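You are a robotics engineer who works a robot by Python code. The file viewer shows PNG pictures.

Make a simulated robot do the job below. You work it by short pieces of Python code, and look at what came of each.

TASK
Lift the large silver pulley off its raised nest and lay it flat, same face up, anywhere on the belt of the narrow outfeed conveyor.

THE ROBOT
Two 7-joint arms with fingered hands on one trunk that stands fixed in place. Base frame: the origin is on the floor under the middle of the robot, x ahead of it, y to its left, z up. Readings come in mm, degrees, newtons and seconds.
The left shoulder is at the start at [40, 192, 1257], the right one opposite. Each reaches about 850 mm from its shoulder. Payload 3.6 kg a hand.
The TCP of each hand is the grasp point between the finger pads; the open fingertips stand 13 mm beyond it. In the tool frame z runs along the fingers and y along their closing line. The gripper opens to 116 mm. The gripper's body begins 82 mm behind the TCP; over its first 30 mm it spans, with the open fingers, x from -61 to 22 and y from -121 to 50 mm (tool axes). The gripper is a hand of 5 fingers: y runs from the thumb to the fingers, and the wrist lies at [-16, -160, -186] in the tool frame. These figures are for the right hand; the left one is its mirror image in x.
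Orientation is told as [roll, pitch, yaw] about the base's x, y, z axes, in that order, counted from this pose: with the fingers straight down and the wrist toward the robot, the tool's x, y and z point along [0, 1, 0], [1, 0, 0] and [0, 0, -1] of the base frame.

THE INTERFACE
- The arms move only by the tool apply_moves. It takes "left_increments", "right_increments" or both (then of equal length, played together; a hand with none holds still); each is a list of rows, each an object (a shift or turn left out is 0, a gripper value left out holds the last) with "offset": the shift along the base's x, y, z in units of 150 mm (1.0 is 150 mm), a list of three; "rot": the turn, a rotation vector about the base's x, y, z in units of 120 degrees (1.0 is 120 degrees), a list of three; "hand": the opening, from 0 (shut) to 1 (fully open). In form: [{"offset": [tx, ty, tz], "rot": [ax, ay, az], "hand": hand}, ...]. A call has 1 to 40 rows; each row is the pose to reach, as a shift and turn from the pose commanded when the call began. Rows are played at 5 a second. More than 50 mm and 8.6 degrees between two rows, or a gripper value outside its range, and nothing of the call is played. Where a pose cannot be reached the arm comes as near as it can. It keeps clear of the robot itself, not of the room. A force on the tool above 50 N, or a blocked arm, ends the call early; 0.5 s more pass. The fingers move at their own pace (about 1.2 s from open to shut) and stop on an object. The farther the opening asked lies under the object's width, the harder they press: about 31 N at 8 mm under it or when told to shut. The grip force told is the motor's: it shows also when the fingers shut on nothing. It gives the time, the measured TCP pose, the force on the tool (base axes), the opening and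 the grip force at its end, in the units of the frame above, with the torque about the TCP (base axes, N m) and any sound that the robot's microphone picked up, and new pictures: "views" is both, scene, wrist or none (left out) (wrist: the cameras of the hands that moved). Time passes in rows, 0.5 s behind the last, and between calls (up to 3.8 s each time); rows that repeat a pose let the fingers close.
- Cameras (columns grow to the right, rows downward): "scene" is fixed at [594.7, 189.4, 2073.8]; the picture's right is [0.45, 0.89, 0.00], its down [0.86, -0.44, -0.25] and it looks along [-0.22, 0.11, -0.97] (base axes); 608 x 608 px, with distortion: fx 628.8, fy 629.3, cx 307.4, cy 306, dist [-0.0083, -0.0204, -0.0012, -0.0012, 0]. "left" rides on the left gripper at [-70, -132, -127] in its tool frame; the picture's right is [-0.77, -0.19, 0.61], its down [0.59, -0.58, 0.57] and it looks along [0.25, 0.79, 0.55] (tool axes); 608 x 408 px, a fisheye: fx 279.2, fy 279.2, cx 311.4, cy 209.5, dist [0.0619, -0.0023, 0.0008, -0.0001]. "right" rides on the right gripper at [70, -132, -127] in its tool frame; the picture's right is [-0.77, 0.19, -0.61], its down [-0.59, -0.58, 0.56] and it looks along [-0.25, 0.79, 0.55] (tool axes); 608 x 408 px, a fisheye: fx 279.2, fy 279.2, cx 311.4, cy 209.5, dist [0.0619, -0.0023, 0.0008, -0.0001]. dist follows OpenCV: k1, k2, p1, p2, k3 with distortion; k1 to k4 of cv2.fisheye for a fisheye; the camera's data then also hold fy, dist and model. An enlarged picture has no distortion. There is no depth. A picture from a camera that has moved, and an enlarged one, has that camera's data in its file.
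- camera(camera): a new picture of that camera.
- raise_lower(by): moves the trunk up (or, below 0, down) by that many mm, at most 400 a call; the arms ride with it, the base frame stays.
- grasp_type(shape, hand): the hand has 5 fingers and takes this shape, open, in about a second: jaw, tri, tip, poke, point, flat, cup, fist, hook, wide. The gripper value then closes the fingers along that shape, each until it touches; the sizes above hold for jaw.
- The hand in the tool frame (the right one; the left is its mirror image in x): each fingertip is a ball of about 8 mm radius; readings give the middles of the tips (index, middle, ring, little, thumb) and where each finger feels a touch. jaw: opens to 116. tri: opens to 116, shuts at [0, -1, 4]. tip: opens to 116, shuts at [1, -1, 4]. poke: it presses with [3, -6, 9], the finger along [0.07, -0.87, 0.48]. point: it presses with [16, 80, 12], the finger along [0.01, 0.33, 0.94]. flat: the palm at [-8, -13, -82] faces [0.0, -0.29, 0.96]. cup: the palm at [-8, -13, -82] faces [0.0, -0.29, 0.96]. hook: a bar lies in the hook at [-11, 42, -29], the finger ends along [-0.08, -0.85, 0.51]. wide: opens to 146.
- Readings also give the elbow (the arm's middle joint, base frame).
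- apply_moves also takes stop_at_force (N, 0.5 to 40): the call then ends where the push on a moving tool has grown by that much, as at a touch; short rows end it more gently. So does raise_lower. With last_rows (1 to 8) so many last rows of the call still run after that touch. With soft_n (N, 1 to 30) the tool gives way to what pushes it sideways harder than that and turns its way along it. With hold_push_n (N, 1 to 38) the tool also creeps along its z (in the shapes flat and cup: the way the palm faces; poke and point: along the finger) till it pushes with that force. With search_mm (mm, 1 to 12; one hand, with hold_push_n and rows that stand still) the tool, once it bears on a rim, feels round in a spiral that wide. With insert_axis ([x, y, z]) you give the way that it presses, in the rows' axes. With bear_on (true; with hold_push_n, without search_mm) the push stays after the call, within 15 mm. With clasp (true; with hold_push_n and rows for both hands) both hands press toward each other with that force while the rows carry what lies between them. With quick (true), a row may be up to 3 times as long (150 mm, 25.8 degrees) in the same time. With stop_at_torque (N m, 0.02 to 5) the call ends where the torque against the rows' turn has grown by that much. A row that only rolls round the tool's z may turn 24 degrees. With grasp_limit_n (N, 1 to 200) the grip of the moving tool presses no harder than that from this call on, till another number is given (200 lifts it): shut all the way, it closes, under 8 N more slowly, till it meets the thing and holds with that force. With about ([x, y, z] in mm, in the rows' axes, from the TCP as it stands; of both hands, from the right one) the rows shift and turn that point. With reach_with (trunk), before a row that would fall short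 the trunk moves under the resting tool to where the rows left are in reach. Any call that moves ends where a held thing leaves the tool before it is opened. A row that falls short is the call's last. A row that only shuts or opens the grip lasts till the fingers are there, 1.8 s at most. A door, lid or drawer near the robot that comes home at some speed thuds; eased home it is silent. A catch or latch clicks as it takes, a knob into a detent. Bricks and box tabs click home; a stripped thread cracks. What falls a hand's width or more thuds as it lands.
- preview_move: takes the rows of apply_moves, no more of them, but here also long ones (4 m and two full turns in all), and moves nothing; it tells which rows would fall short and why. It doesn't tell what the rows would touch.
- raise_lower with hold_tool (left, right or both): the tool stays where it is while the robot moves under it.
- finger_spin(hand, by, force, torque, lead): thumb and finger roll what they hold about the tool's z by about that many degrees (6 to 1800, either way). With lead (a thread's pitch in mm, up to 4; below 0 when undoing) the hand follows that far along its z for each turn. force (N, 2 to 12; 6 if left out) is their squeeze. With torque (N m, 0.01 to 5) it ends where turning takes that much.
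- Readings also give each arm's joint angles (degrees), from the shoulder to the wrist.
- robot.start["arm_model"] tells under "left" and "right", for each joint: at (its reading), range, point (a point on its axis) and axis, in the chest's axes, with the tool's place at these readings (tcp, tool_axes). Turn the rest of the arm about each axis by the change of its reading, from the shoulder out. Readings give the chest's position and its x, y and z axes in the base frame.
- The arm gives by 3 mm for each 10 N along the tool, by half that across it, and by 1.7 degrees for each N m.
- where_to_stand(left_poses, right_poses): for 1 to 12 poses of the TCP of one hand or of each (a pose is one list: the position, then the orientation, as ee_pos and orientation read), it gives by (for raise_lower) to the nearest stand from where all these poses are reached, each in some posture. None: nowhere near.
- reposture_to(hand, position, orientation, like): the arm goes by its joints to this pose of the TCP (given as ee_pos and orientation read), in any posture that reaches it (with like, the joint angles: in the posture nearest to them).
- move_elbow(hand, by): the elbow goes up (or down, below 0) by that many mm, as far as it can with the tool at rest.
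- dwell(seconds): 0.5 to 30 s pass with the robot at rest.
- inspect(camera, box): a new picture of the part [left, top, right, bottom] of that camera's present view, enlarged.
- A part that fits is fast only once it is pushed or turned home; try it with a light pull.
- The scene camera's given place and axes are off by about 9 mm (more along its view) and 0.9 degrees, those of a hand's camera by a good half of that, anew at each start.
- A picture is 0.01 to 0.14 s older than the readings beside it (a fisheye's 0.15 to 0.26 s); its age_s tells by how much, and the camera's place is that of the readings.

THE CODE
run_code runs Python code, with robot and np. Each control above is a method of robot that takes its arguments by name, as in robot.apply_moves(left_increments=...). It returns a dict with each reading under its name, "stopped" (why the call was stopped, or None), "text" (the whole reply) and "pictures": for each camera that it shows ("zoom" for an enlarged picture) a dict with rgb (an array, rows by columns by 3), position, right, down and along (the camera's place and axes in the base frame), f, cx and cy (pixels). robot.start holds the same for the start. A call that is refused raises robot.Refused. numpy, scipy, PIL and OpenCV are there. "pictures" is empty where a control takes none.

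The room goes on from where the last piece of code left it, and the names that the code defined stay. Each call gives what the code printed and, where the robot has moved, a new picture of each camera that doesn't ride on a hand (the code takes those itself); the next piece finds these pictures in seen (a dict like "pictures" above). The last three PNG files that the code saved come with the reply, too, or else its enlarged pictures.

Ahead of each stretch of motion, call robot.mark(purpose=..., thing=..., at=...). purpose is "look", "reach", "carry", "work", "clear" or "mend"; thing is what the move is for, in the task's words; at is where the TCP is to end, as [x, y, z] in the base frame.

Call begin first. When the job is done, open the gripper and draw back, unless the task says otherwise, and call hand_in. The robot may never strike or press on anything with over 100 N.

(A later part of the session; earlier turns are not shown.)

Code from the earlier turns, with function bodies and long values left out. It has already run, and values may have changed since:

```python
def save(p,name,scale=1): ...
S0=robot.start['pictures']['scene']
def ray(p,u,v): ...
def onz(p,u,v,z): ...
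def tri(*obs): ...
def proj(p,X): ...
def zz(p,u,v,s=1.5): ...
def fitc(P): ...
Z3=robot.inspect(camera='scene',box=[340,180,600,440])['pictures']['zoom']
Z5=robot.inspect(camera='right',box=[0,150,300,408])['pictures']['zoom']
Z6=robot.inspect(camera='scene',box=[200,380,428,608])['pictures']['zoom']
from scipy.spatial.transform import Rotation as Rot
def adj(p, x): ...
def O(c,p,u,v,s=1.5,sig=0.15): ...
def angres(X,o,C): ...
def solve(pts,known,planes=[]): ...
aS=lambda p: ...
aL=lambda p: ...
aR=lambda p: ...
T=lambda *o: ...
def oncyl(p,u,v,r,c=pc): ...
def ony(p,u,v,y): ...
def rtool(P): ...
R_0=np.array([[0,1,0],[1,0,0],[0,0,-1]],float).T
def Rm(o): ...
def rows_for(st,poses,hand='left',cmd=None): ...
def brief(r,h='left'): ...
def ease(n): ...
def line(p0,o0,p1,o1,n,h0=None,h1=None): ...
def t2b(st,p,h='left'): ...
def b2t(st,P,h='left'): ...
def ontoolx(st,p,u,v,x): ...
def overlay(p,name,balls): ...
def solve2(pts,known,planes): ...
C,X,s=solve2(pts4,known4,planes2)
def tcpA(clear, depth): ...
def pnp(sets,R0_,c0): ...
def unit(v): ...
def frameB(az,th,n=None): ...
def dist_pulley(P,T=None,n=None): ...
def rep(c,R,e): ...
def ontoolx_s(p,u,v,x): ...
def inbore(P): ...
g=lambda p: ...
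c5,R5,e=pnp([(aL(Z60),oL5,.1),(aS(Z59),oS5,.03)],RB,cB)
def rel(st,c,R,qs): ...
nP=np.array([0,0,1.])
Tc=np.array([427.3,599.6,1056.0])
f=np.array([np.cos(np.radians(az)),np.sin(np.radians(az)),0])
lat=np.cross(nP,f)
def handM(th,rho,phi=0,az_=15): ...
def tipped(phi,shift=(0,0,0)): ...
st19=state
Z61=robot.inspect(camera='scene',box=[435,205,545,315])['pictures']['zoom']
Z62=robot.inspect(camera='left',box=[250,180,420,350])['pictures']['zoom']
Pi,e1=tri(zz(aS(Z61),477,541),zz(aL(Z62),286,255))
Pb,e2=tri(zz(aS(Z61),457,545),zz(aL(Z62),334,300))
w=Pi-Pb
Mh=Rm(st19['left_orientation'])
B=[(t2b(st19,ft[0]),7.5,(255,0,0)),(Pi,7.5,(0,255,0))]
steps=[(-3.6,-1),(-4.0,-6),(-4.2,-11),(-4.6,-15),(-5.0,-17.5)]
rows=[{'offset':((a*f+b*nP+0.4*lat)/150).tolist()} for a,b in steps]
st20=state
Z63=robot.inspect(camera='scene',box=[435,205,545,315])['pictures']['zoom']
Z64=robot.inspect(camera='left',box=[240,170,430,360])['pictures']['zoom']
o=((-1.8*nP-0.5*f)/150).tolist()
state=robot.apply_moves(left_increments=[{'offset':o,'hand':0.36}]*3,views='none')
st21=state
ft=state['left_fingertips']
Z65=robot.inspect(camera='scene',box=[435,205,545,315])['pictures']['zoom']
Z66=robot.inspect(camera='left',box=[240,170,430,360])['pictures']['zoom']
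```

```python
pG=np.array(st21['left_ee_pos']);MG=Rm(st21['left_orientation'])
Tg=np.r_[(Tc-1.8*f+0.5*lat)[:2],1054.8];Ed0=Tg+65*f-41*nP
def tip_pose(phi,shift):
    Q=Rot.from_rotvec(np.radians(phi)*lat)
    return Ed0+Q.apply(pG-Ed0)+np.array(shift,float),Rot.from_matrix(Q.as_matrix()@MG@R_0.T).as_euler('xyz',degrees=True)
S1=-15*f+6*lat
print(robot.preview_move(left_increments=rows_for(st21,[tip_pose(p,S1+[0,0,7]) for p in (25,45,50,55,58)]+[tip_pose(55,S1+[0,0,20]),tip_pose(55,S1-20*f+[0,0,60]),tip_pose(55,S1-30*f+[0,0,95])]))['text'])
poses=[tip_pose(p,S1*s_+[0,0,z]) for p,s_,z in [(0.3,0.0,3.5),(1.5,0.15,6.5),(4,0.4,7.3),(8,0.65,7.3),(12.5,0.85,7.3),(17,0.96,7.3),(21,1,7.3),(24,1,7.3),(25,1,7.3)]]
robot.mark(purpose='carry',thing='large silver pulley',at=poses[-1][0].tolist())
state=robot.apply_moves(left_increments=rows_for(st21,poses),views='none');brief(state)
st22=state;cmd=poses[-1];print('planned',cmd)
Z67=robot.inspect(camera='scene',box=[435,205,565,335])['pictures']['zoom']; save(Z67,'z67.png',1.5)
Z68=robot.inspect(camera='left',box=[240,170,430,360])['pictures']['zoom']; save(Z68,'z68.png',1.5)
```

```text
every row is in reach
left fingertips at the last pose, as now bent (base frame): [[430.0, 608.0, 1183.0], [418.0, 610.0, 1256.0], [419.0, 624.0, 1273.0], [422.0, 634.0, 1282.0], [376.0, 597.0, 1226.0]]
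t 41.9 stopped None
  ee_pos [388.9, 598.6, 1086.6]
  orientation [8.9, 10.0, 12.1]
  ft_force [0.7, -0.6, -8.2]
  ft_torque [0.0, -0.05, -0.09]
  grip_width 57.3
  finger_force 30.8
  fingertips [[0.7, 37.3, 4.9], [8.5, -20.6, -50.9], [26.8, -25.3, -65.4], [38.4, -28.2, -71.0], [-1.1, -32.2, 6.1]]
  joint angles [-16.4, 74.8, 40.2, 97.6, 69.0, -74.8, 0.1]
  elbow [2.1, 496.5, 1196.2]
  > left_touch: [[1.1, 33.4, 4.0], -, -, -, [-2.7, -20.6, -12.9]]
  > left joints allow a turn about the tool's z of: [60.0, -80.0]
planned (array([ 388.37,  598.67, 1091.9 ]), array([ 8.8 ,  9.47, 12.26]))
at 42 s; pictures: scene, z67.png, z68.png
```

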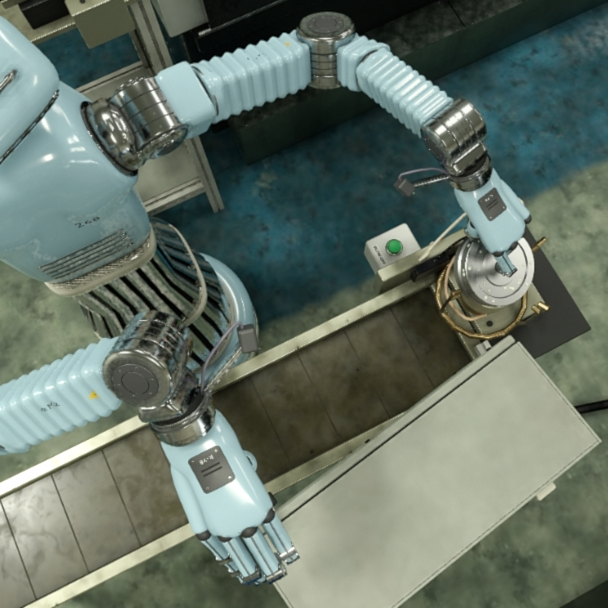

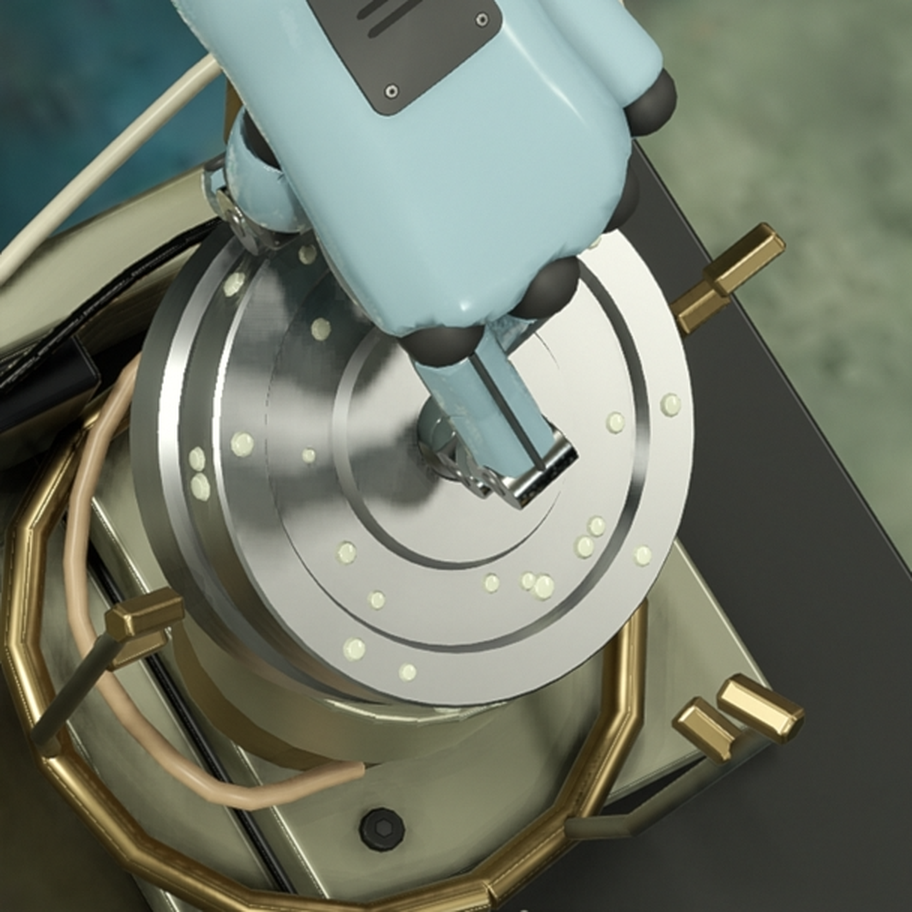

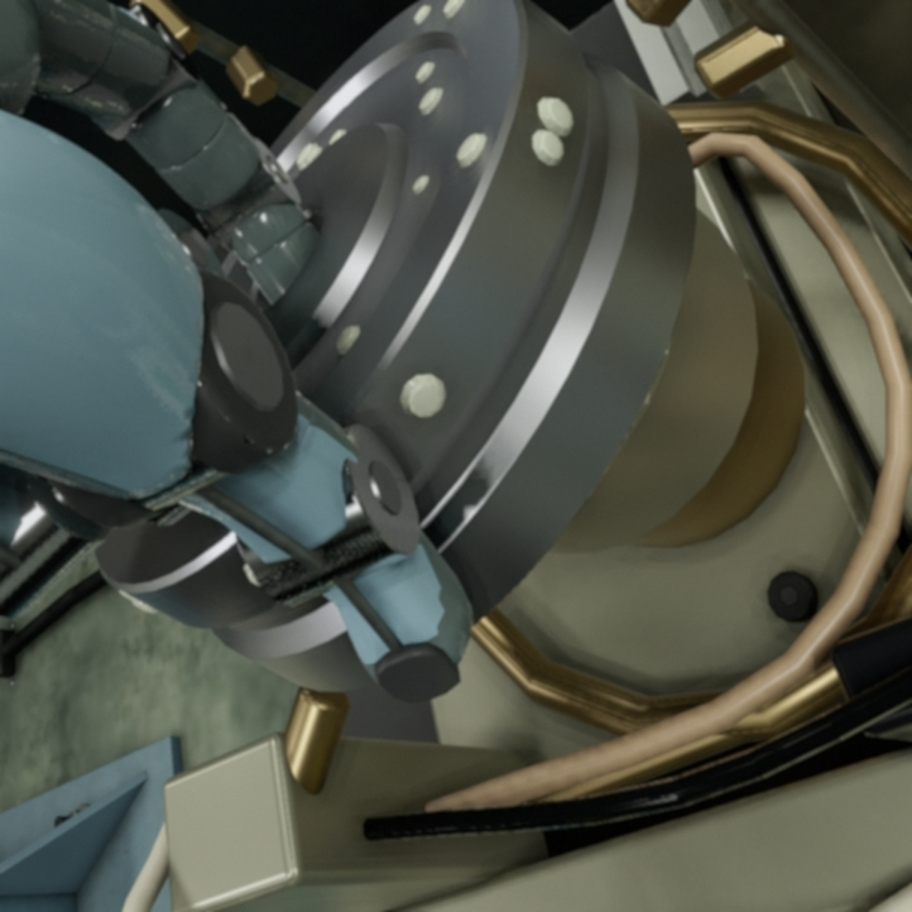

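```python
poses=[tip_pose(p,S1+[0,0,z]) for p,z in [(26,7.0),(29,6.8),(33.5,6.6),(38.5,6.5),(43.5,6.5),(48.5,6.5),(53,6.5),(56,6.5),(57,6.5)]]
pv=robot.preview_move(left_increments=rows_for(st22,poses,cmd=cmd));print(pv['text'])
if pv['text'].startswith('every row'):
    robot.mark(purpose='carry',thing='large silver pulley',at=poses[-1][0].tolist())
    state=robot.apply_moves(left_increments=rows_for(st22,poses,cmd=cmd),views='none');brief(state)
    st23=state;cmd=poses[-1];print('planned',cmd)
    Z69=robot.inspect(camera='scene',box=[445,205,585,345])['pictures']['zoom']; save(Z69,'z69.png',1.5)
    Z70=robot.inspect(camera='left',box=[240,170,430,360])['pictures']['zoom']; save(Z70,'z70.png',1.5)
```

```text
every row is in reach
left fingertips at the last pose, as now bent (base frame): [[461.0, 617.0, 1094.0], [455.0, 618.0, 1173.0], [460.0, 634.0, 1189.0], [460.0, 646.0, 1197.0], [410.0, 605.0, 1139.0]]
t 44.2 stopped None
  ee_pos [438.5, 611.9, 1124.3]
  orientation [6.7, 42.0, 11.0]
  ft_force [0.1, -1.7, -3.5]
  ft_torque [0.0, -0.1, -0.02]
  grip_width 55.6
  finger_force 31.2
  fingertips [[0.7, 37.3, 4.9], [9.8, -19.6, -52.0], [25.6, -25.6, -65.9], [38.1, -26.9, -71.7], [-1.1, -32.2, 6.1]]
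  joint angles [60.9, 77.7, -24.0, 41.9, 64.3, -102.6, -20.9]
  elbow [210.7, 458.6, 1282.2]
  > left_touch: [[0.8, 33.3, 3.5], -, -, -, [-2.8, -19.3, -12.6]]
  > left joints allow a turn about the tool's z of: [10.0, -100.0]
planned (array([ 437.24,  611.76, 1125.93]), array([ 6.87, 41.43, 11.4 ]))
at 44 s; pictures: scene, z69.png, z70.png
```

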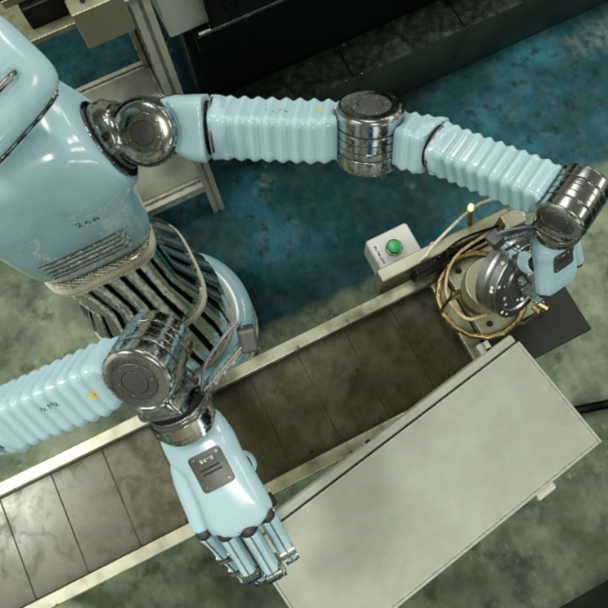

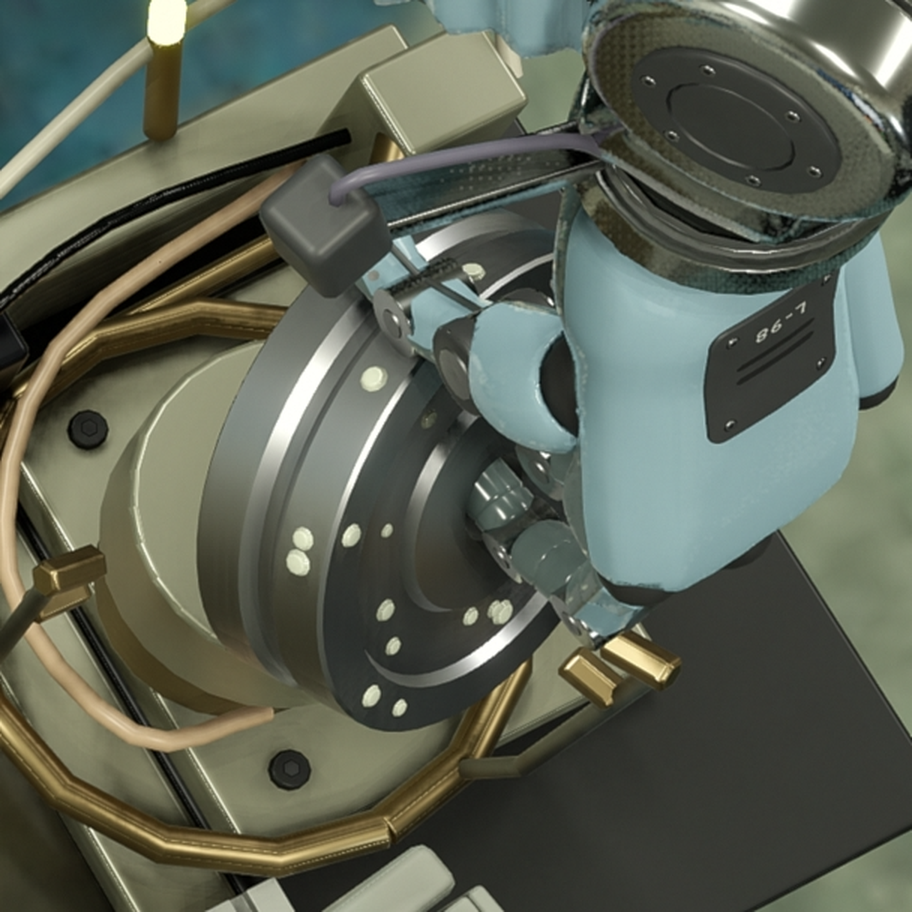

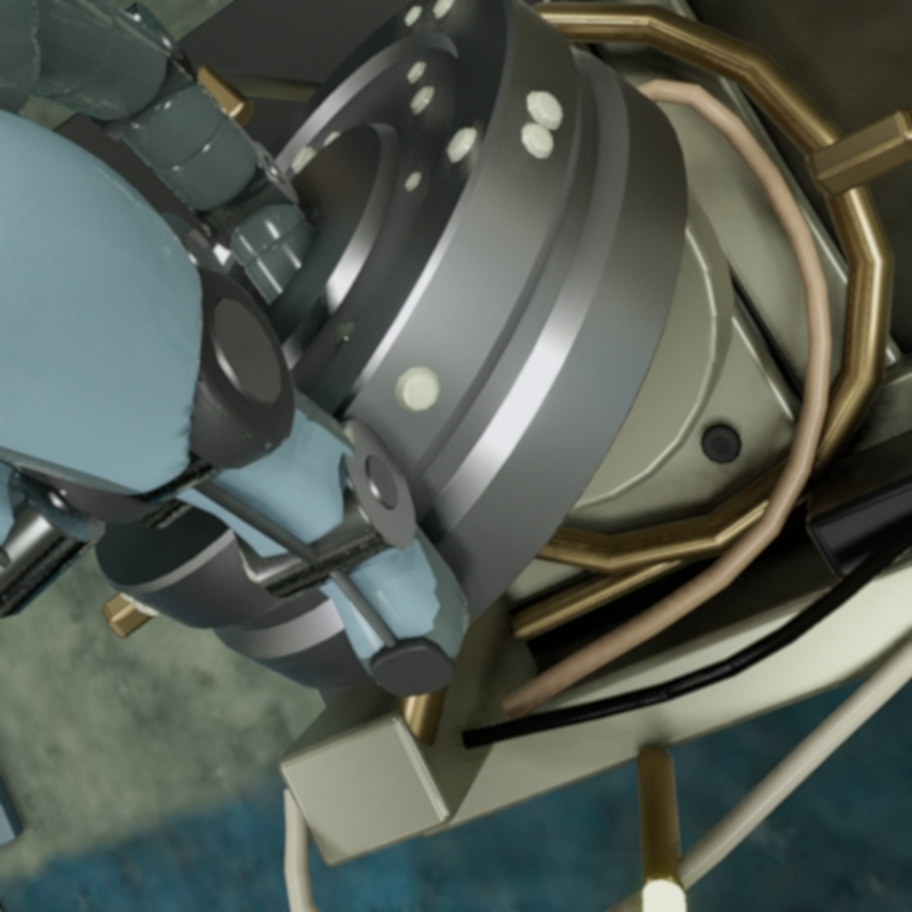

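```python
poses=[tip_pose(57,S1-b*f+[0,0,z]) for b,z in [(0,9),(0.5,13),(1,17),(1.5,20),(2,21.5)]]
robot.mark(purpose='carry',thing='large silver pulley',at=poses[-1][0].tolist())
state=robot.apply_moves(left_increments=rows_for(st23,poses,cmd=cmd),views='none');brief(state)
st24=state;cmd=poses[-1];print('planned',cmd)
Z71=robot.inspect(camera='scene',box=[445,205,585,345])['pictures']['zoom']; save(Z71,'z71.png',1.5)
Z72=robot.inspect(camera='left',box=[240,170,430,360])['pictures']['zoom']; save(Z72,'z72.png',1.5)
```

```text
t 45.6 stopped None
  ee_pos [435.0, 611.9, 1133.4]
  orientation [6.7, 42.4, 10.9]
  ft_force [0.3, -0.4, -13.6]
  ft_torque [-0.05, 0.21, -0.02]
  grip_width 56.8
  finger_force 30.7
  fingertips [[-0.3, 38.6, 5.7], [9.1, -18.7, -53.1], [25.6, -25.6, -65.9], [38.1, -26.9, -71.7], [-1.1, -28.8, 6.4]]
  joint angles [63.0, 77.9, -24.6, 41.2, 63.4, -104.2, -21.5]
  elbow [212.2, 456.3, 1289.3]
  > left_touch: [[0.4, 35.6, 4.8], -, -, -, [-3.4, -18.1, -13.3]]
  > left joints allow a turn about the tool's z of: [10.0, -100.0]
planned (array([ 435.31,  611.25, 1140.93]), array([ 6.87, 41.43, 11.4 ]))
at 46 s; pictures: scene, z71.png, z72.png
```

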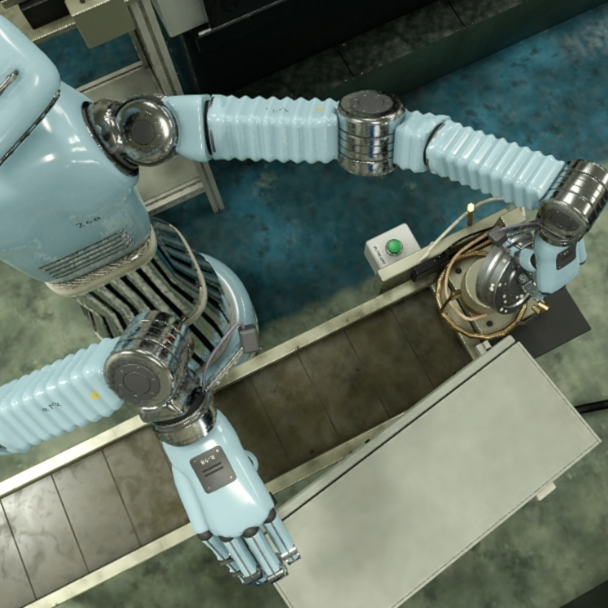

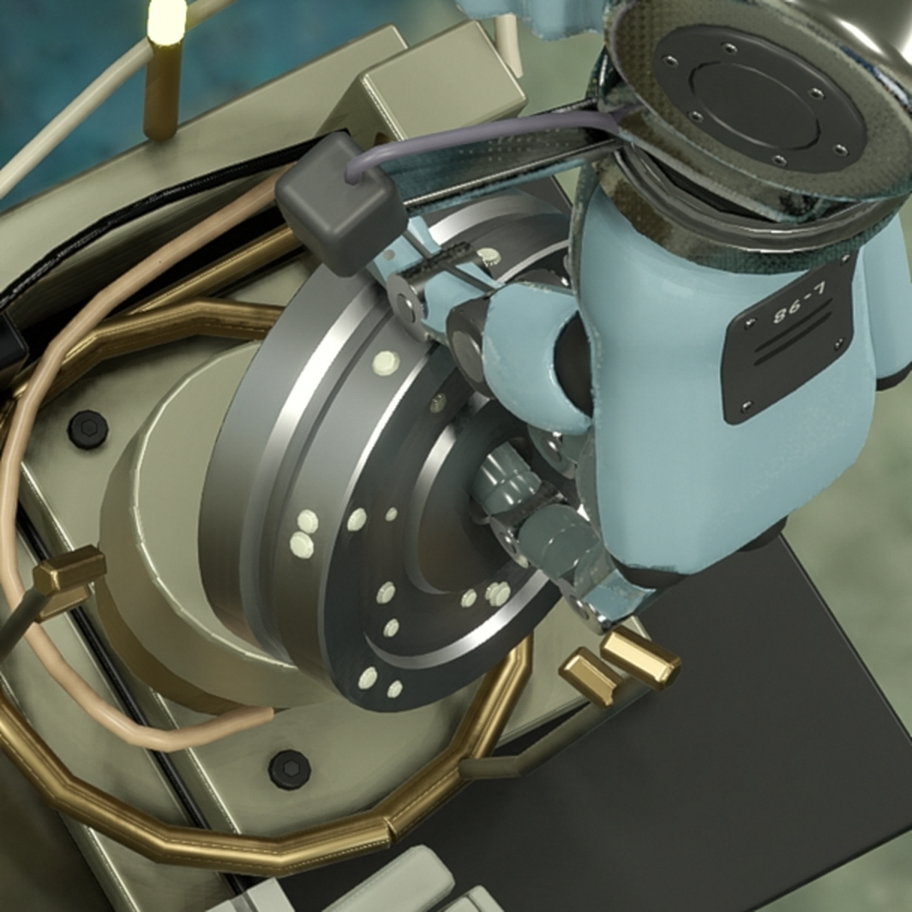

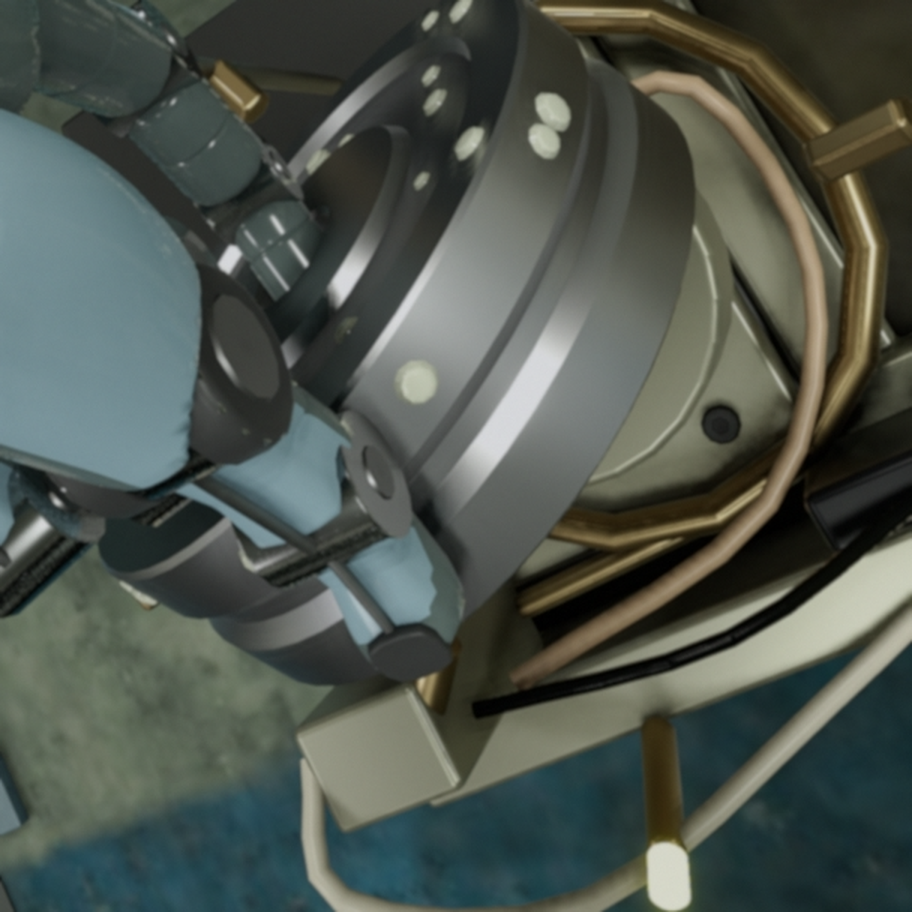

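```python
Sn=aS(seen['scene'])
Z73=robot.inspect(camera='scene',box=[230,280,450,500])['pictures']['zoom']; save(Z73,'z73.png',1.5)
print('belt spots',X['b1'],X['b2'],X['b3'],'rail',X['rail'],X['rail2'])
for q in [(0,1002),(420,795),(600,708),(780,610),(865,568)]: print('near inner top',onz(*zz(aS(S0),*q,2),925))
for q in [(250,418),(370,352),(565,252),(755,152)]: print('far inner',onz(*zz(aS(Z6),*q),906.5),onz(*zz(aS(Z6),*q),925))
for q in [(0,583),(160,612),(330,651),(465,682)]: print('near (right cam)',onz(*zz(aR(Z5),*q),925),onz(*zz(aR(Z5),*q),906.5))
for q in [(210,219),(330,273),(425,318),(525,363)]: print('far (right cam)',onz(*zz(aR(Z5),*q),906.5))
print('cab',X['B'],X['A'],X['doorTR'],X['doorBR'],onz(*zz(aS(Z3),592,543),1252))
# pulley pose in the hand
oL6={'e1':(430,21),'e2':(461,9),'e3':(431,76),'e4':(435,100),'e5':(421,180),'e6':(469,143),'e7':(346,326)}
oS6={'e1':(395,688),'e2':(367,678),'e3':(391,628),'e4':(385,592),'e5':(391,514),'e6':(356,519),'e7':(437,403),'d7':(468,598),'d5':(501,594)}
Rg=Rot.from_rotvec(np.radians(56)*lat)*R5
c6,R6,e=pnp([(aL(Z72),oL6,.1),(aS(Z71),oS6,.03)],Rg,np.array([470,619,1095.]));rep(c6,R6,e)
rel(st24,c6,R6,[st24['left_fingertips'][0],[0.4,35.6,4.8],st24['left_fingertips'][4],[-3.4,-18.1,-13.3]])
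M24=Rm(st24['left_orientation']);cT=b2t(st24,c6);nT=M24.T@R6.apply([0,0,1]);print('in tool',cT,nT,'at grasp',b2t(st21,Tg),MG.T@nP)
```

```text
belt spots [554.48 196.04 906.34] [459.1  339.3  906.34] [424.24 182.15 906.34] rail [374.65 257.16 924.66] [587.65 256.91 924.67]
near inner top [ 385.85 -336.31  925.  ]
near inner top [384.98  72.49 925.  ]
near inner top [386.32 255.31 925.  ]
near inner top [378.39 449.12 925.  ]
near inner top [378.3  541.14 925.  ]
far inner [567.16  90.98 906.5 ] [567.57  92.52 925.  ]
far inner [565.4 152.1 906.5] [565.83 152.68 925.  ]
far inner [565.36 251.48 906.5 ] [565.8  250.48 925.  ]
far inner [564.3  350.57 906.5 ] [564.75 348.01 925.  ]
near (right cam) [380.05 318.98 925.  ] [377.62 323.75 906.5 ]
near (right cam) [381.96 246.29 925.  ] [379.6  248.51 906.5 ]
near (right cam) [381.62 149.25 925.  ] [379.25 148.06 906.5 ]
near (right cam) [381.29  56.34 925.  ] [378.9   51.89 906.5 ]
far (right cam) [561.99 448.61 906.5 ]
far (right cam) [562.6  349.57 906.5 ]
far (right cam) [561.55 258.33 906.5 ]
far (right cam) [562.1  150.83 906.5 ]
cab [ 551.21  475.38 1217.78] [ 584.45  266.66 1217.4 ] [ 618.12   75.86 1250.01] [620.09  75.34 973.57] [ 547.99  497.73 1252.  ]
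[ 469.19  620.89 1101.17] [0.82 0.26 0.51] tilt 59.0 az 18.0 rms 0.4
theta 16.3 [array([-7.16, -1.36, -8.21]), array([-10.33,  -0.88,  -8.06]), array([-71.6 ,  -1.98, -27.99]), array([-66.58,  -8.66,  -7.06])]
in tool [ 2.34 47.78  0.3 ] [ 0.22  0.28 -0.94] at grasp [-0.36 44.94 -1.32] [ 0.17  0.27 -0.95]
at 46 s; pictures: z73.png
```

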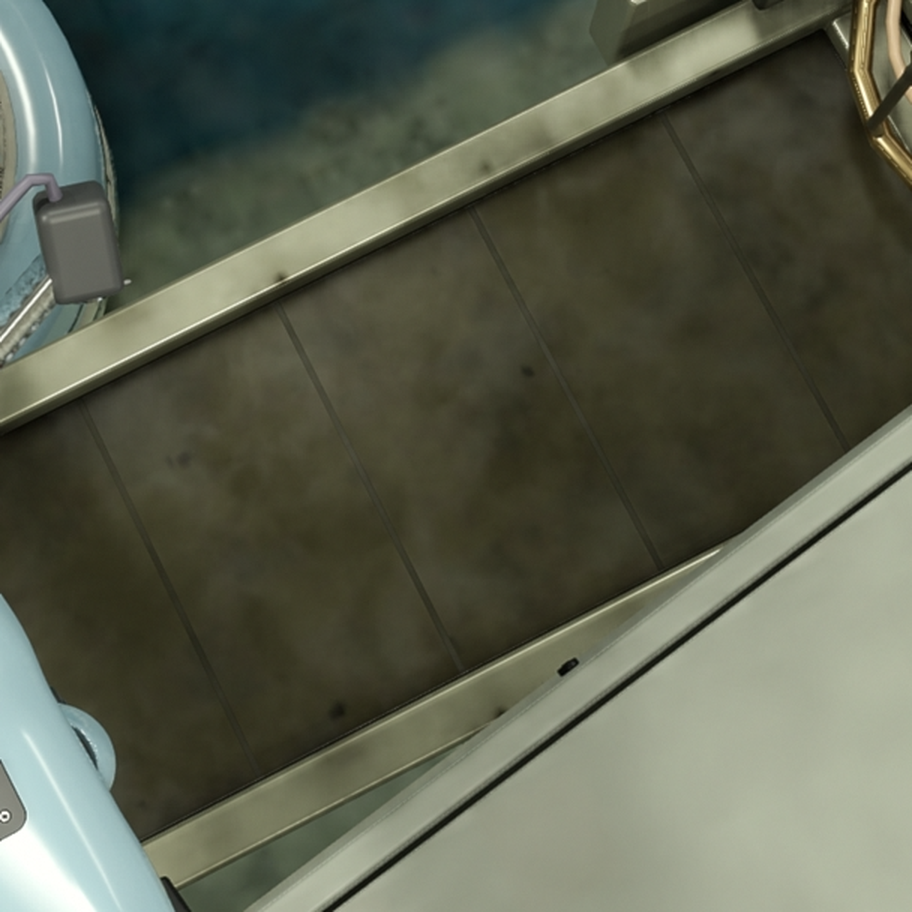

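```python
from scipy.interpolate import CubicSpline
cT=np.array([1.5,47.2,0.0]);nT=unit([0.2,0.275,-0.94]);fT=unit(np.array([0,1.,0])-nT[1]*nT);lT=np.cross(nT,fT);FT=np.stack([fT,lT,nT],1)
eT=cT+65*fT-41*nT
def edge_pose(E_,phi,az_):
    Fw=(Rot.from_euler('z',az_,degrees=True)*Rot.from_euler('y',phi,degrees=True)).as_matrix();Mh=Fw@FT.T
    return np.array(E_,float)-Mh@eT,Rot.from_matrix(Mh@R_0.T).as_euler('xyz',degrees=True)
Fw=M24@FT;E24=t2b(st24,eT);ang=Rot.from_matrix(Fw).as_euler('ZYX',degrees=True);print(E24,ang)
aa=np.radians(np.arange(0,360,10))
pul=np.array([cT+65*np.cos(a)*fT+65*np.sin(a)*lT-h*nT for a in aa for h in (0,20,41)])
hand=[((0,56,-15),10),((-4,54,-48),11),((-10,22,-85),13),((10,26,-87),13),((28,18,-85),13),((45,5,-85),13),((10,25,-38),11),((45,-40,-110),20),((0,-60,-125),30),((0,-30,6),12),((0,-38,-53),15),((-70,-132,-127),28),((16,-160,-186),50),((10,-110,-155),42)]
def box(P,lo,hi): return np.linalg.norm(np.maximum(0,np.maximum(np.array(lo)-P,P-np.array(hi))),axis=-1)
def cab(P):
    u=(P[...,0]-548)*0.986+(P[...,1]-497)*0.165;v=-(P[...,0]-548)*0.165+(P[...,1]-497)*0.986
    return box(np.stack([u,v,P[...,2]],-1),(0,-430,972),(180,0,1254))
obst={'cab':cab,'nozR':lambda P:box(P,(430,508,900),(444,534,1087)),'nozL':lambda P:box(P,(416,680,900),(432,708,1087)),'nozF':lambda P:box(P,(508,628,900),(535,648,1087)),'post':lambda P:box(P,(525,515,900),(560,550,1030)),'bar':lambda P:box(P,(314,445,850),(362,725,972)),'railF':lambda P:box(P,(563,-500,850),(595,545,926)),'railN':lambda P:box(P,(350,-500,850),(382,545,926)),'Rhand':lambda P:box(P,(400,40,1305),(675,200,1560))}
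def clear(P,o,with_p=True):
    Mh=Rm(o);a=P+pul@Mh.T;b=P+np.array([h[0] for h in hand])@Mh.T;rb=np.array([h[1] for h in hand])
    return {k:round(float(min(fn(a).min() if with_p else 999,(fn(b)-rb).min()))) for k,fn in obst.items()}
W_=np.array([[*E24,ang[1],ang[0]],[459,617,1052,59.5,ang[0]],[447,590,1078,61,18],[443,510,1080,62,24],[452,410,1040,62,35],[478,340,965,58,43],[498,322,926,53,45]])
tt=np.r_[0,np.cumsum(np.linalg.norm(np.diff(W_[:,:3],axis=0),axis=1)**0.7)];tt/=tt[-1]
sp=CubicSpline(tt,W_,bc_type='natural')
N=26;ts=np.arange(1,N+1)/N;ss=ts-np.sin(2*np.pi*ts)/(2*np.pi)*0.6
carry=[edge_pose(w[:3],w[3],w[4]) for w in sp(ss)]
for (P,o),w in zip(carry,sp(ss)):
    c_=clear(P,o);k=sorted(c_,key=c_.get)[:2];print(P.round(),o.round(),w[:3].round(),[(j,c_[j]) for j in k])
lay=[edge_pose((514,316,906),p,45) for p in (46,35,25,15,0)]
for P,o in lay: print(P.round(),o.round(),clear(P,o))
print(robot.preview_move(left_increments=rows_for(st24,carry+lay))['text'])
```

```text
[ 469.42  614.64 1025.04] [ 8.12 58.27 -7.47]
[ 434.  610. 1138.] [12. 43.  8.] [ 468.  616. 1030.] [('nozL', 4), ('nozF', 8)]
[ 433.  611. 1143.] [12. 43.  7.] [ 466.  617. 1035.] [('nozL', 3), ('nozF', 9)]
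[ 431.  612. 1149.] [12. 43.  7.] [ 464.  618. 1040.] [('nozL', 2), ('nozF', 11)]
[ 429.  612. 1156.] [12. 43.  8.] [ 461.  618. 1047.] [('nozL', 4), ('nozF', 13)]
[ 427.  610. 1164.] [12. 44.  9.] [ 458.  616. 1055.] [('nozL', 8), ('nozF', 16)]
[ 424.  603. 1173.] [12. 44. 11.] [ 454.  611. 1063.] [('nozR', 18), ('nozL', 18)]
[ 421.  592. 1182.] [12. 45. 15.] [ 450.  601. 1072.] [('nozR', 17), ('nozF', 28)]
[ 419.  576. 1189.] [12. 45. 19.] [ 446.  587. 1079.] [('nozR', 15), ('nozF', 39)]
[ 418.  557. 1194.] [12. 46. 21.] [ 444.  568. 1084.] [('nozR', 9), ('nozF', 52)]
[ 418.  534. 1195.] [12. 46. 23.] [ 443.  546. 1084.] [('nozR', 3), ('cab', 52)]
[ 418.  508. 1192.] [12. 46. 24.] [ 443.  520. 1082.] [('nozR', 0), ('cab', 40)]
[ 420.  480. 1187.] [12. 46. 25.] [ 444.  493. 1076.] [('nozR', 0), ('cab', 38)]
[ 422.  452. 1179.] [12. 46. 28.] [ 445.  466. 1068.] [('nozR', 5), ('cab', 39)]
[ 425.  425. 1168.] [12. 46. 31.] [ 447.  440. 1058.] [('nozR', 16), ('cab', 41)]
[ 429.  399. 1154.] [12. 46. 34.] [ 451.  416. 1044.] [('nozR', 34), ('cab', 42)]
[ 434.  376. 1138.] [12. 46. 37.] [ 456.  394. 1028.] [('cab', 42), ('nozR', 56)]
[ 439.  356. 1120.] [12. 45. 39.] [ 461.  376. 1010.] [('cab', 41), ('Rhand', 46)]
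[ 444.  339. 1103.] [12. 44. 41.] [467. 361. 994.] [('Rhand', 36), ('cab', 39)]
[ 449.  326. 1088.] [12. 43. 42.] [472. 349. 979.] [('Rhand', 35), ('cab', 38)]
[ 453.  316. 1075.] [12. 42. 43.] [477. 341. 966.] [('cab', 36), ('Rhand', 40)]
[ 457.  309. 1064.] [12. 41. 44.] [482. 335. 956.] [('cab', 35), ('Rhand', 43)]
[ 460.  303. 1055.] [12. 40. 44.] [486. 331. 948.] [('cab', 34), ('Rhand', 34)]
[ 462.  299. 1047.] [12. 39. 44.] [490. 328. 941.] [('Rhand', 28), ('cab', 33)]
[ 464.  295. 1041.] [12. 38. 45.] [493. 326. 935.] [('Rhand', 24), ('cab', 32)]
[ 466.  292. 1036.] [12. 38. 45.] [496. 324. 930.] [('Rhand', 21), ('cab', 31)]
[ 468.  290. 1031.] [12. 37. 45.] [498. 322. 926.] [('Rhand', 19), ('cab', 30)]
[ 475.  275. 1005.] [12. 30. 45.] {'cab': 29, 'nozR': 151, 'nozL': 323, 'nozF': 268, 'post': 158, 'bar': 134, 'railF': 17, 'railN': 60, 'Rhand': 15}
[462. 262. 992.] [12. 19. 45.] {'cab': 36, 'nozR': 157, 'nozL': 329, 'nozF': 275, 'post': 165, 'bar': 134, 'railF': 21, 'railN': 49, 'Rhand': 36}
[453. 253. 978.] [12.  9. 45.] {'cab': 42, 'nozR': 162, 'nozL': 334, 'nozF': 281, 'post': 171, 'bar': 136, 'railF': 24, 'railN': 37, 'Rhand': 71}
[445. 245. 961.] [12. -1. 45.] {'cab': 48, 'nozR': 167, 'nozL': 339, 'nozF': 287, 'post': 177, 'bar': 137, 'railF': 26, 'railN': 25, 'Rhand': 120}
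[437. 237. 934.] [ 12. -16.  45.] {'cab': 57, 'nozR': 174, 'nozL': 347, 'nozF': 295, 'post': 187, 'bar': 140, 'railF': 30, 'railN': 21, 'Rhand': 204}
every row is in reach
left fingertips at the last pose, as now bent (base frame): [[464.0, 264.0, 943.0], [415.0, 211.0, 984.0], [398.0, 213.0, 998.0], [388.0, 217.0, 1005.0], [419.0, 217.0, 924.0]]
at 46 s; pictures: scene
```

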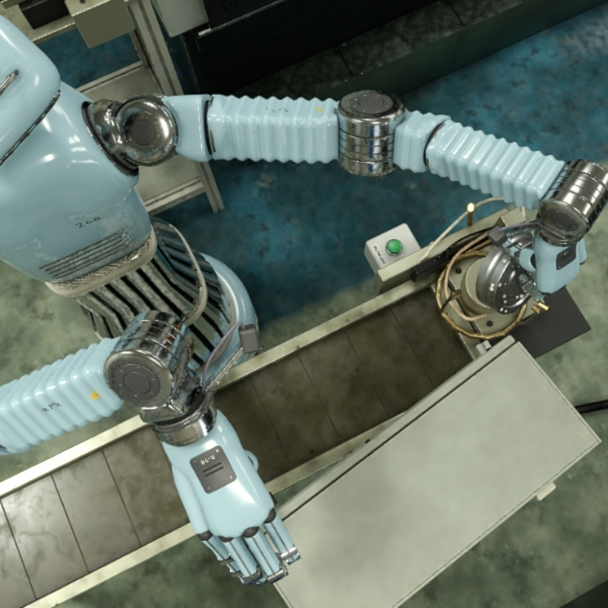

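```python
nw=M24@nT;dn=unit(np.array([0,0,-1.])+nw[2]*nw);fT=M24.T@dn;lT=np.cross(nT,fT);FT=np.stack([fT,lT,nT],1);eT=cT+65*fT-41*nT
Fw=M24@FT;E24=t2b(st24,eT);ang=Rot.from_matrix(Fw).as_euler('ZYX',degrees=True);print(E24,ang)
obst['Rhand']=lambda P:np.minimum(box(P,(495,50,1300),(675,150,1560)),box(P,(370,30,1415),(500,205,1560)))
W_=np.array([[*E24,ang[1],ang[0]],[*(E24+[-7,-4,35]),ang[1]+0.5,ang[0]],[454,592,1100,60,18],[452,520,1113,61,23],[456,420,1075,62,34],[478,345,975,59,43],[498,324,928,53,45]])
tt=np.r_[0,np.cumsum(np.linalg.norm(np.diff(W_[:,:3],axis=0),axis=1)**0.7)];tt/=tt[-1]
sp=CubicSpline(tt,W_,bc_type='natural')
N=28;ts=np.arange(1,N+1)/N;ss=ts-np.sin(2*np.pi*ts)/(2*np.pi)*0.6
carry=[edge_pose(w[:3],w[3],w[4]) for w in sp(ss)]
print('now',clear(np.array(st24['left_ee_pos']),st24['left_orientation']))
for (P,o),w in zip(carry,sp(ss)):
    c_=clear(P,o);k=sorted(c_,key=c_.get)[:2];print(P.round(),o.round(),w[:3].round(),[(j,c_[j]) for j in k])
lay=[edge_pose((514,318,906),p,45) for p in (46,35,25,15,0)]
for P,o in lay: print(P.round(),o.round(),clear(P,o))
print(robot.preview_move(left_increments=rows_for(st24,carry+lay))['text'])
```

```text
[ 468.01  619.66 1024.86] [16.89 58.57 -0.  ]
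now {'cab': 84, 'nozR': 15, 'nozL': 5, 'nozF': 6, 'post': 50, 'bar': 108, 'railF': 146, 'railN': 146, 'Rhand': 310}
[ 434.  612. 1138.] [ 7. 42. 11.] [ 467.  619. 1030.] [('nozL', 6), ('nozF', 7)]
[ 433.  611. 1144.] [ 7. 43. 11.] [ 466.  619. 1035.] [('nozL', 8), ('nozF', 8)]
[ 432.  611. 1150.] [ 7. 43. 11.] [ 465.  619. 1041.] [('nozL', 8), ('nozF', 9)]
[ 431.  610. 1157.] [ 7. 43. 11.] [ 463.  618. 1048.] [('nozL', 10), ('nozF', 11)]
[ 429.  609. 1165.] [ 7. 43. 11.] [ 462.  616. 1056.] [('nozL', 13), ('nozF', 13)]
[ 428.  606. 1176.] [ 7. 43. 11.] [ 460.  614. 1067.] [('nozF', 16), ('nozL', 20)]
[ 426.  602. 1188.] [ 7. 43. 11.] [ 458.  609. 1078.] [('nozF', 23), ('nozL', 29)]
[ 425.  594. 1200.] [ 7. 44. 11.] [ 455.  601. 1091.] [('nozR', 33), ('nozF', 34)]
[ 424.  581. 1211.] [ 6. 44. 12.] [ 454.  589. 1102.] [('nozR', 35), ('nozF', 48)]
[ 423.  564. 1219.] [ 6. 44. 13.] [ 453.  572. 1110.] [('nozR', 33), ('nozF', 61)]
[ 423.  541. 1223.] [ 6. 44. 14.] [ 452.  549. 1114.] [('nozR', 30), ('cab', 53)]
[ 424.  514. 1223.] [ 6. 45. 16.] [ 452.  524. 1113.] [('nozR', 27), ('cab', 40)]
[ 425.  486. 1220.] [ 6. 45. 19.] [ 452.  497. 1110.] [('nozR', 24), ('cab', 34)]
[ 427.  458. 1212.] [ 6. 45. 22.] [ 453.  470. 1102.] [('nozR', 26), ('cab', 34)]
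[ 429.  432. 1201.] [ 6. 46. 25.] [ 454.  444. 1091.] [('nozR', 35), ('cab', 37)]
[ 432.  407. 1186.] [ 6. 46. 28.] [ 456.  421. 1075.] [('cab', 39), ('nozR', 43)]
[ 436.  385. 1167.] [ 6. 46. 30.] [ 459.  400. 1056.] [('cab', 39), ('nozR', 53)]
[ 440.  367. 1146.] [ 6. 46. 32.] [ 463.  383. 1036.] [('cab', 39), ('nozR', 68)]
[ 444.  351. 1125.] [ 6. 45. 34.] [ 467.  368. 1016.] [('cab', 38), ('nozR', 83)]
[ 447.  339. 1107.] [ 6. 44. 35.] [471. 357. 997.] [('cab', 37), ('Rhand', 87)]
[ 451.  328. 1090.] [ 7. 43. 37.] [476. 348. 981.] [('cab', 37), ('Rhand', 79)]
[ 454.  320. 1077.] [ 7. 42. 37.] [480. 342. 969.] [('cab', 36), ('Rhand', 75)]
[ 457.  313. 1066.] [ 7. 41. 38.] [484. 337. 958.] [('cab', 35), ('railF', 69)]
[ 459.  308. 1057.] [ 7. 40. 38.] [488. 333. 950.] [('cab', 35), ('railF', 61)]
[ 461.  304. 1050.] [ 7. 39. 39.] [491. 330. 943.] [('cab', 34), ('railF', 55)]
[ 462.  300. 1043.] [ 7. 38. 39.] [493. 328. 938.] [('cab', 34), ('railF', 49)]
[ 464.  297. 1038.] [ 7. 38. 39.] [496. 326. 933.] [('cab', 34), ('railF', 44)]
[ 465.  294. 1033.] [ 7. 37. 39.] [498. 324. 928.] [('cab', 33), ('railF', 40)]
[ 472.  279. 1005.] [ 8. 30. 40.] {'cab': 28, 'nozR': 149, 'nozL': 321, 'nozF': 266, 'post': 156, 'bar': 133, 'railF': 17, 'railN': 60, 'Rhand': 68}
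[460. 267. 992.] [ 9. 19. 40.] {'cab': 36, 'nozR': 155, 'nozL': 327, 'nozF': 273, 'post': 163, 'bar': 133, 'railF': 21, 'railN': 48, 'Rhand': 83}
[450. 257. 978.] [10.  9. 41.] {'cab': 42, 'nozR': 160, 'nozL': 332, 'nozF': 279, 'post': 169, 'bar': 134, 'railF': 23, 'railN': 36, 'Rhand': 125}
[442. 249. 961.] [11. -1. 41.] {'cab': 48, 'nozR': 165, 'nozL': 337, 'nozF': 285, 'post': 175, 'bar': 136, 'railF': 26, 'railN': 25, 'Rhand': 176}
[434. 242. 934.] [ 12. -16.  40.] {'cab': 57, 'nozR': 172, 'nozL': 345, 'nozF': 293, 'post': 185, 'bar': 138, 'railF': 30, 'railN': 19, 'Rhand': 253}
every row is in reach
left fingertips at the last pose, as now bent (base frame): [[464.0, 267.0, 943.0], [411.0, 217.0, 984.0], [394.0, 221.0, 998.0], [384.0, 226.0, 1005.0], [415.0, 223.0, 924.0]]
at 46 s; pictures: scene
```

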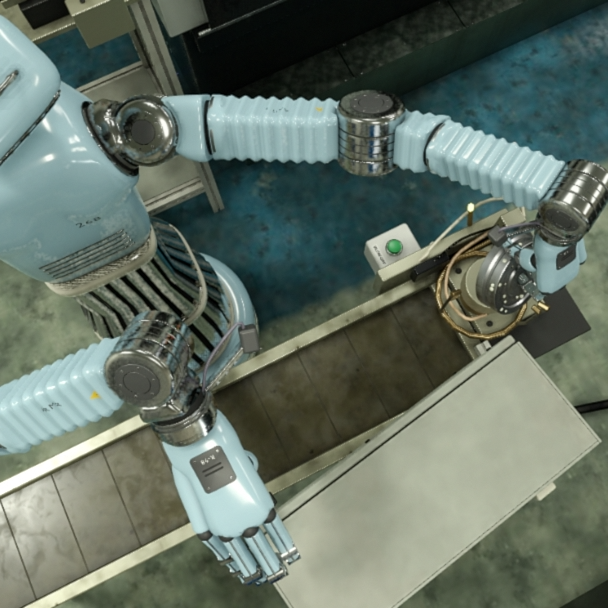

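```python
robot.mark(purpose='carry',thing='large silver pulley',at=carry[-1][0].tolist())
state=robot.apply_moves(left_increments=rows_for(st24,carry),views='none');brief(state)
st25=state;print('planned',carry[-1],'edge',t2b(st25,eT))
Z74=robot.inspect(camera='scene',box=[280,280,480,480])['pictures']['zoom']; save(Z74,'z74.png',1.5)
Z75=robot.inspect(camera='left',box=[240,170,430,360])['pictures']['zoom']; save(Z75,'z75.png',1.5)
R1=robot.camera(camera='right')['pictures']['right'];save(R1,'r1.png',2)
```

```text
t 52.3 stopped None
  ee_pos [466.0, 293.4, 1036.3]
  orientation [7.5, 36.8, 39.7]
  ft_force [-0.6, 0.6, -13.9]
  ft_torque [-0.18, 0.2, 0.01]
  grip_width 56.8
  finger_force 31.2
  fingertips [[-0.3, 38.6, 5.7], [10.7, -20.2, -53.6], [25.9, -25.2, -65.2], [38.1, -26.9, -71.7], [-2.4, -30.5, 6.9]]
  joint angles [68.0, 77.2, -58.7, 105.3, 81.0, -94.0, 77.4]
  elbow [225.8, 450.4, 1282.6]
  > left_touch: [[0.6, 35.2, 4.9], -, -, -, [-3.2, -18.2, -13.6]]
  > left joints allow a turn about the tool's z of: [120.0, -80.0]
planned (array([ 465.2 ,  294.26, 1032.74]), array([ 7.43, 36.85, 39.48])) edge [498.72 323.39 931.6 ]
at 52 s; pictures: scene, z74.png, z75.png, r1.png
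```

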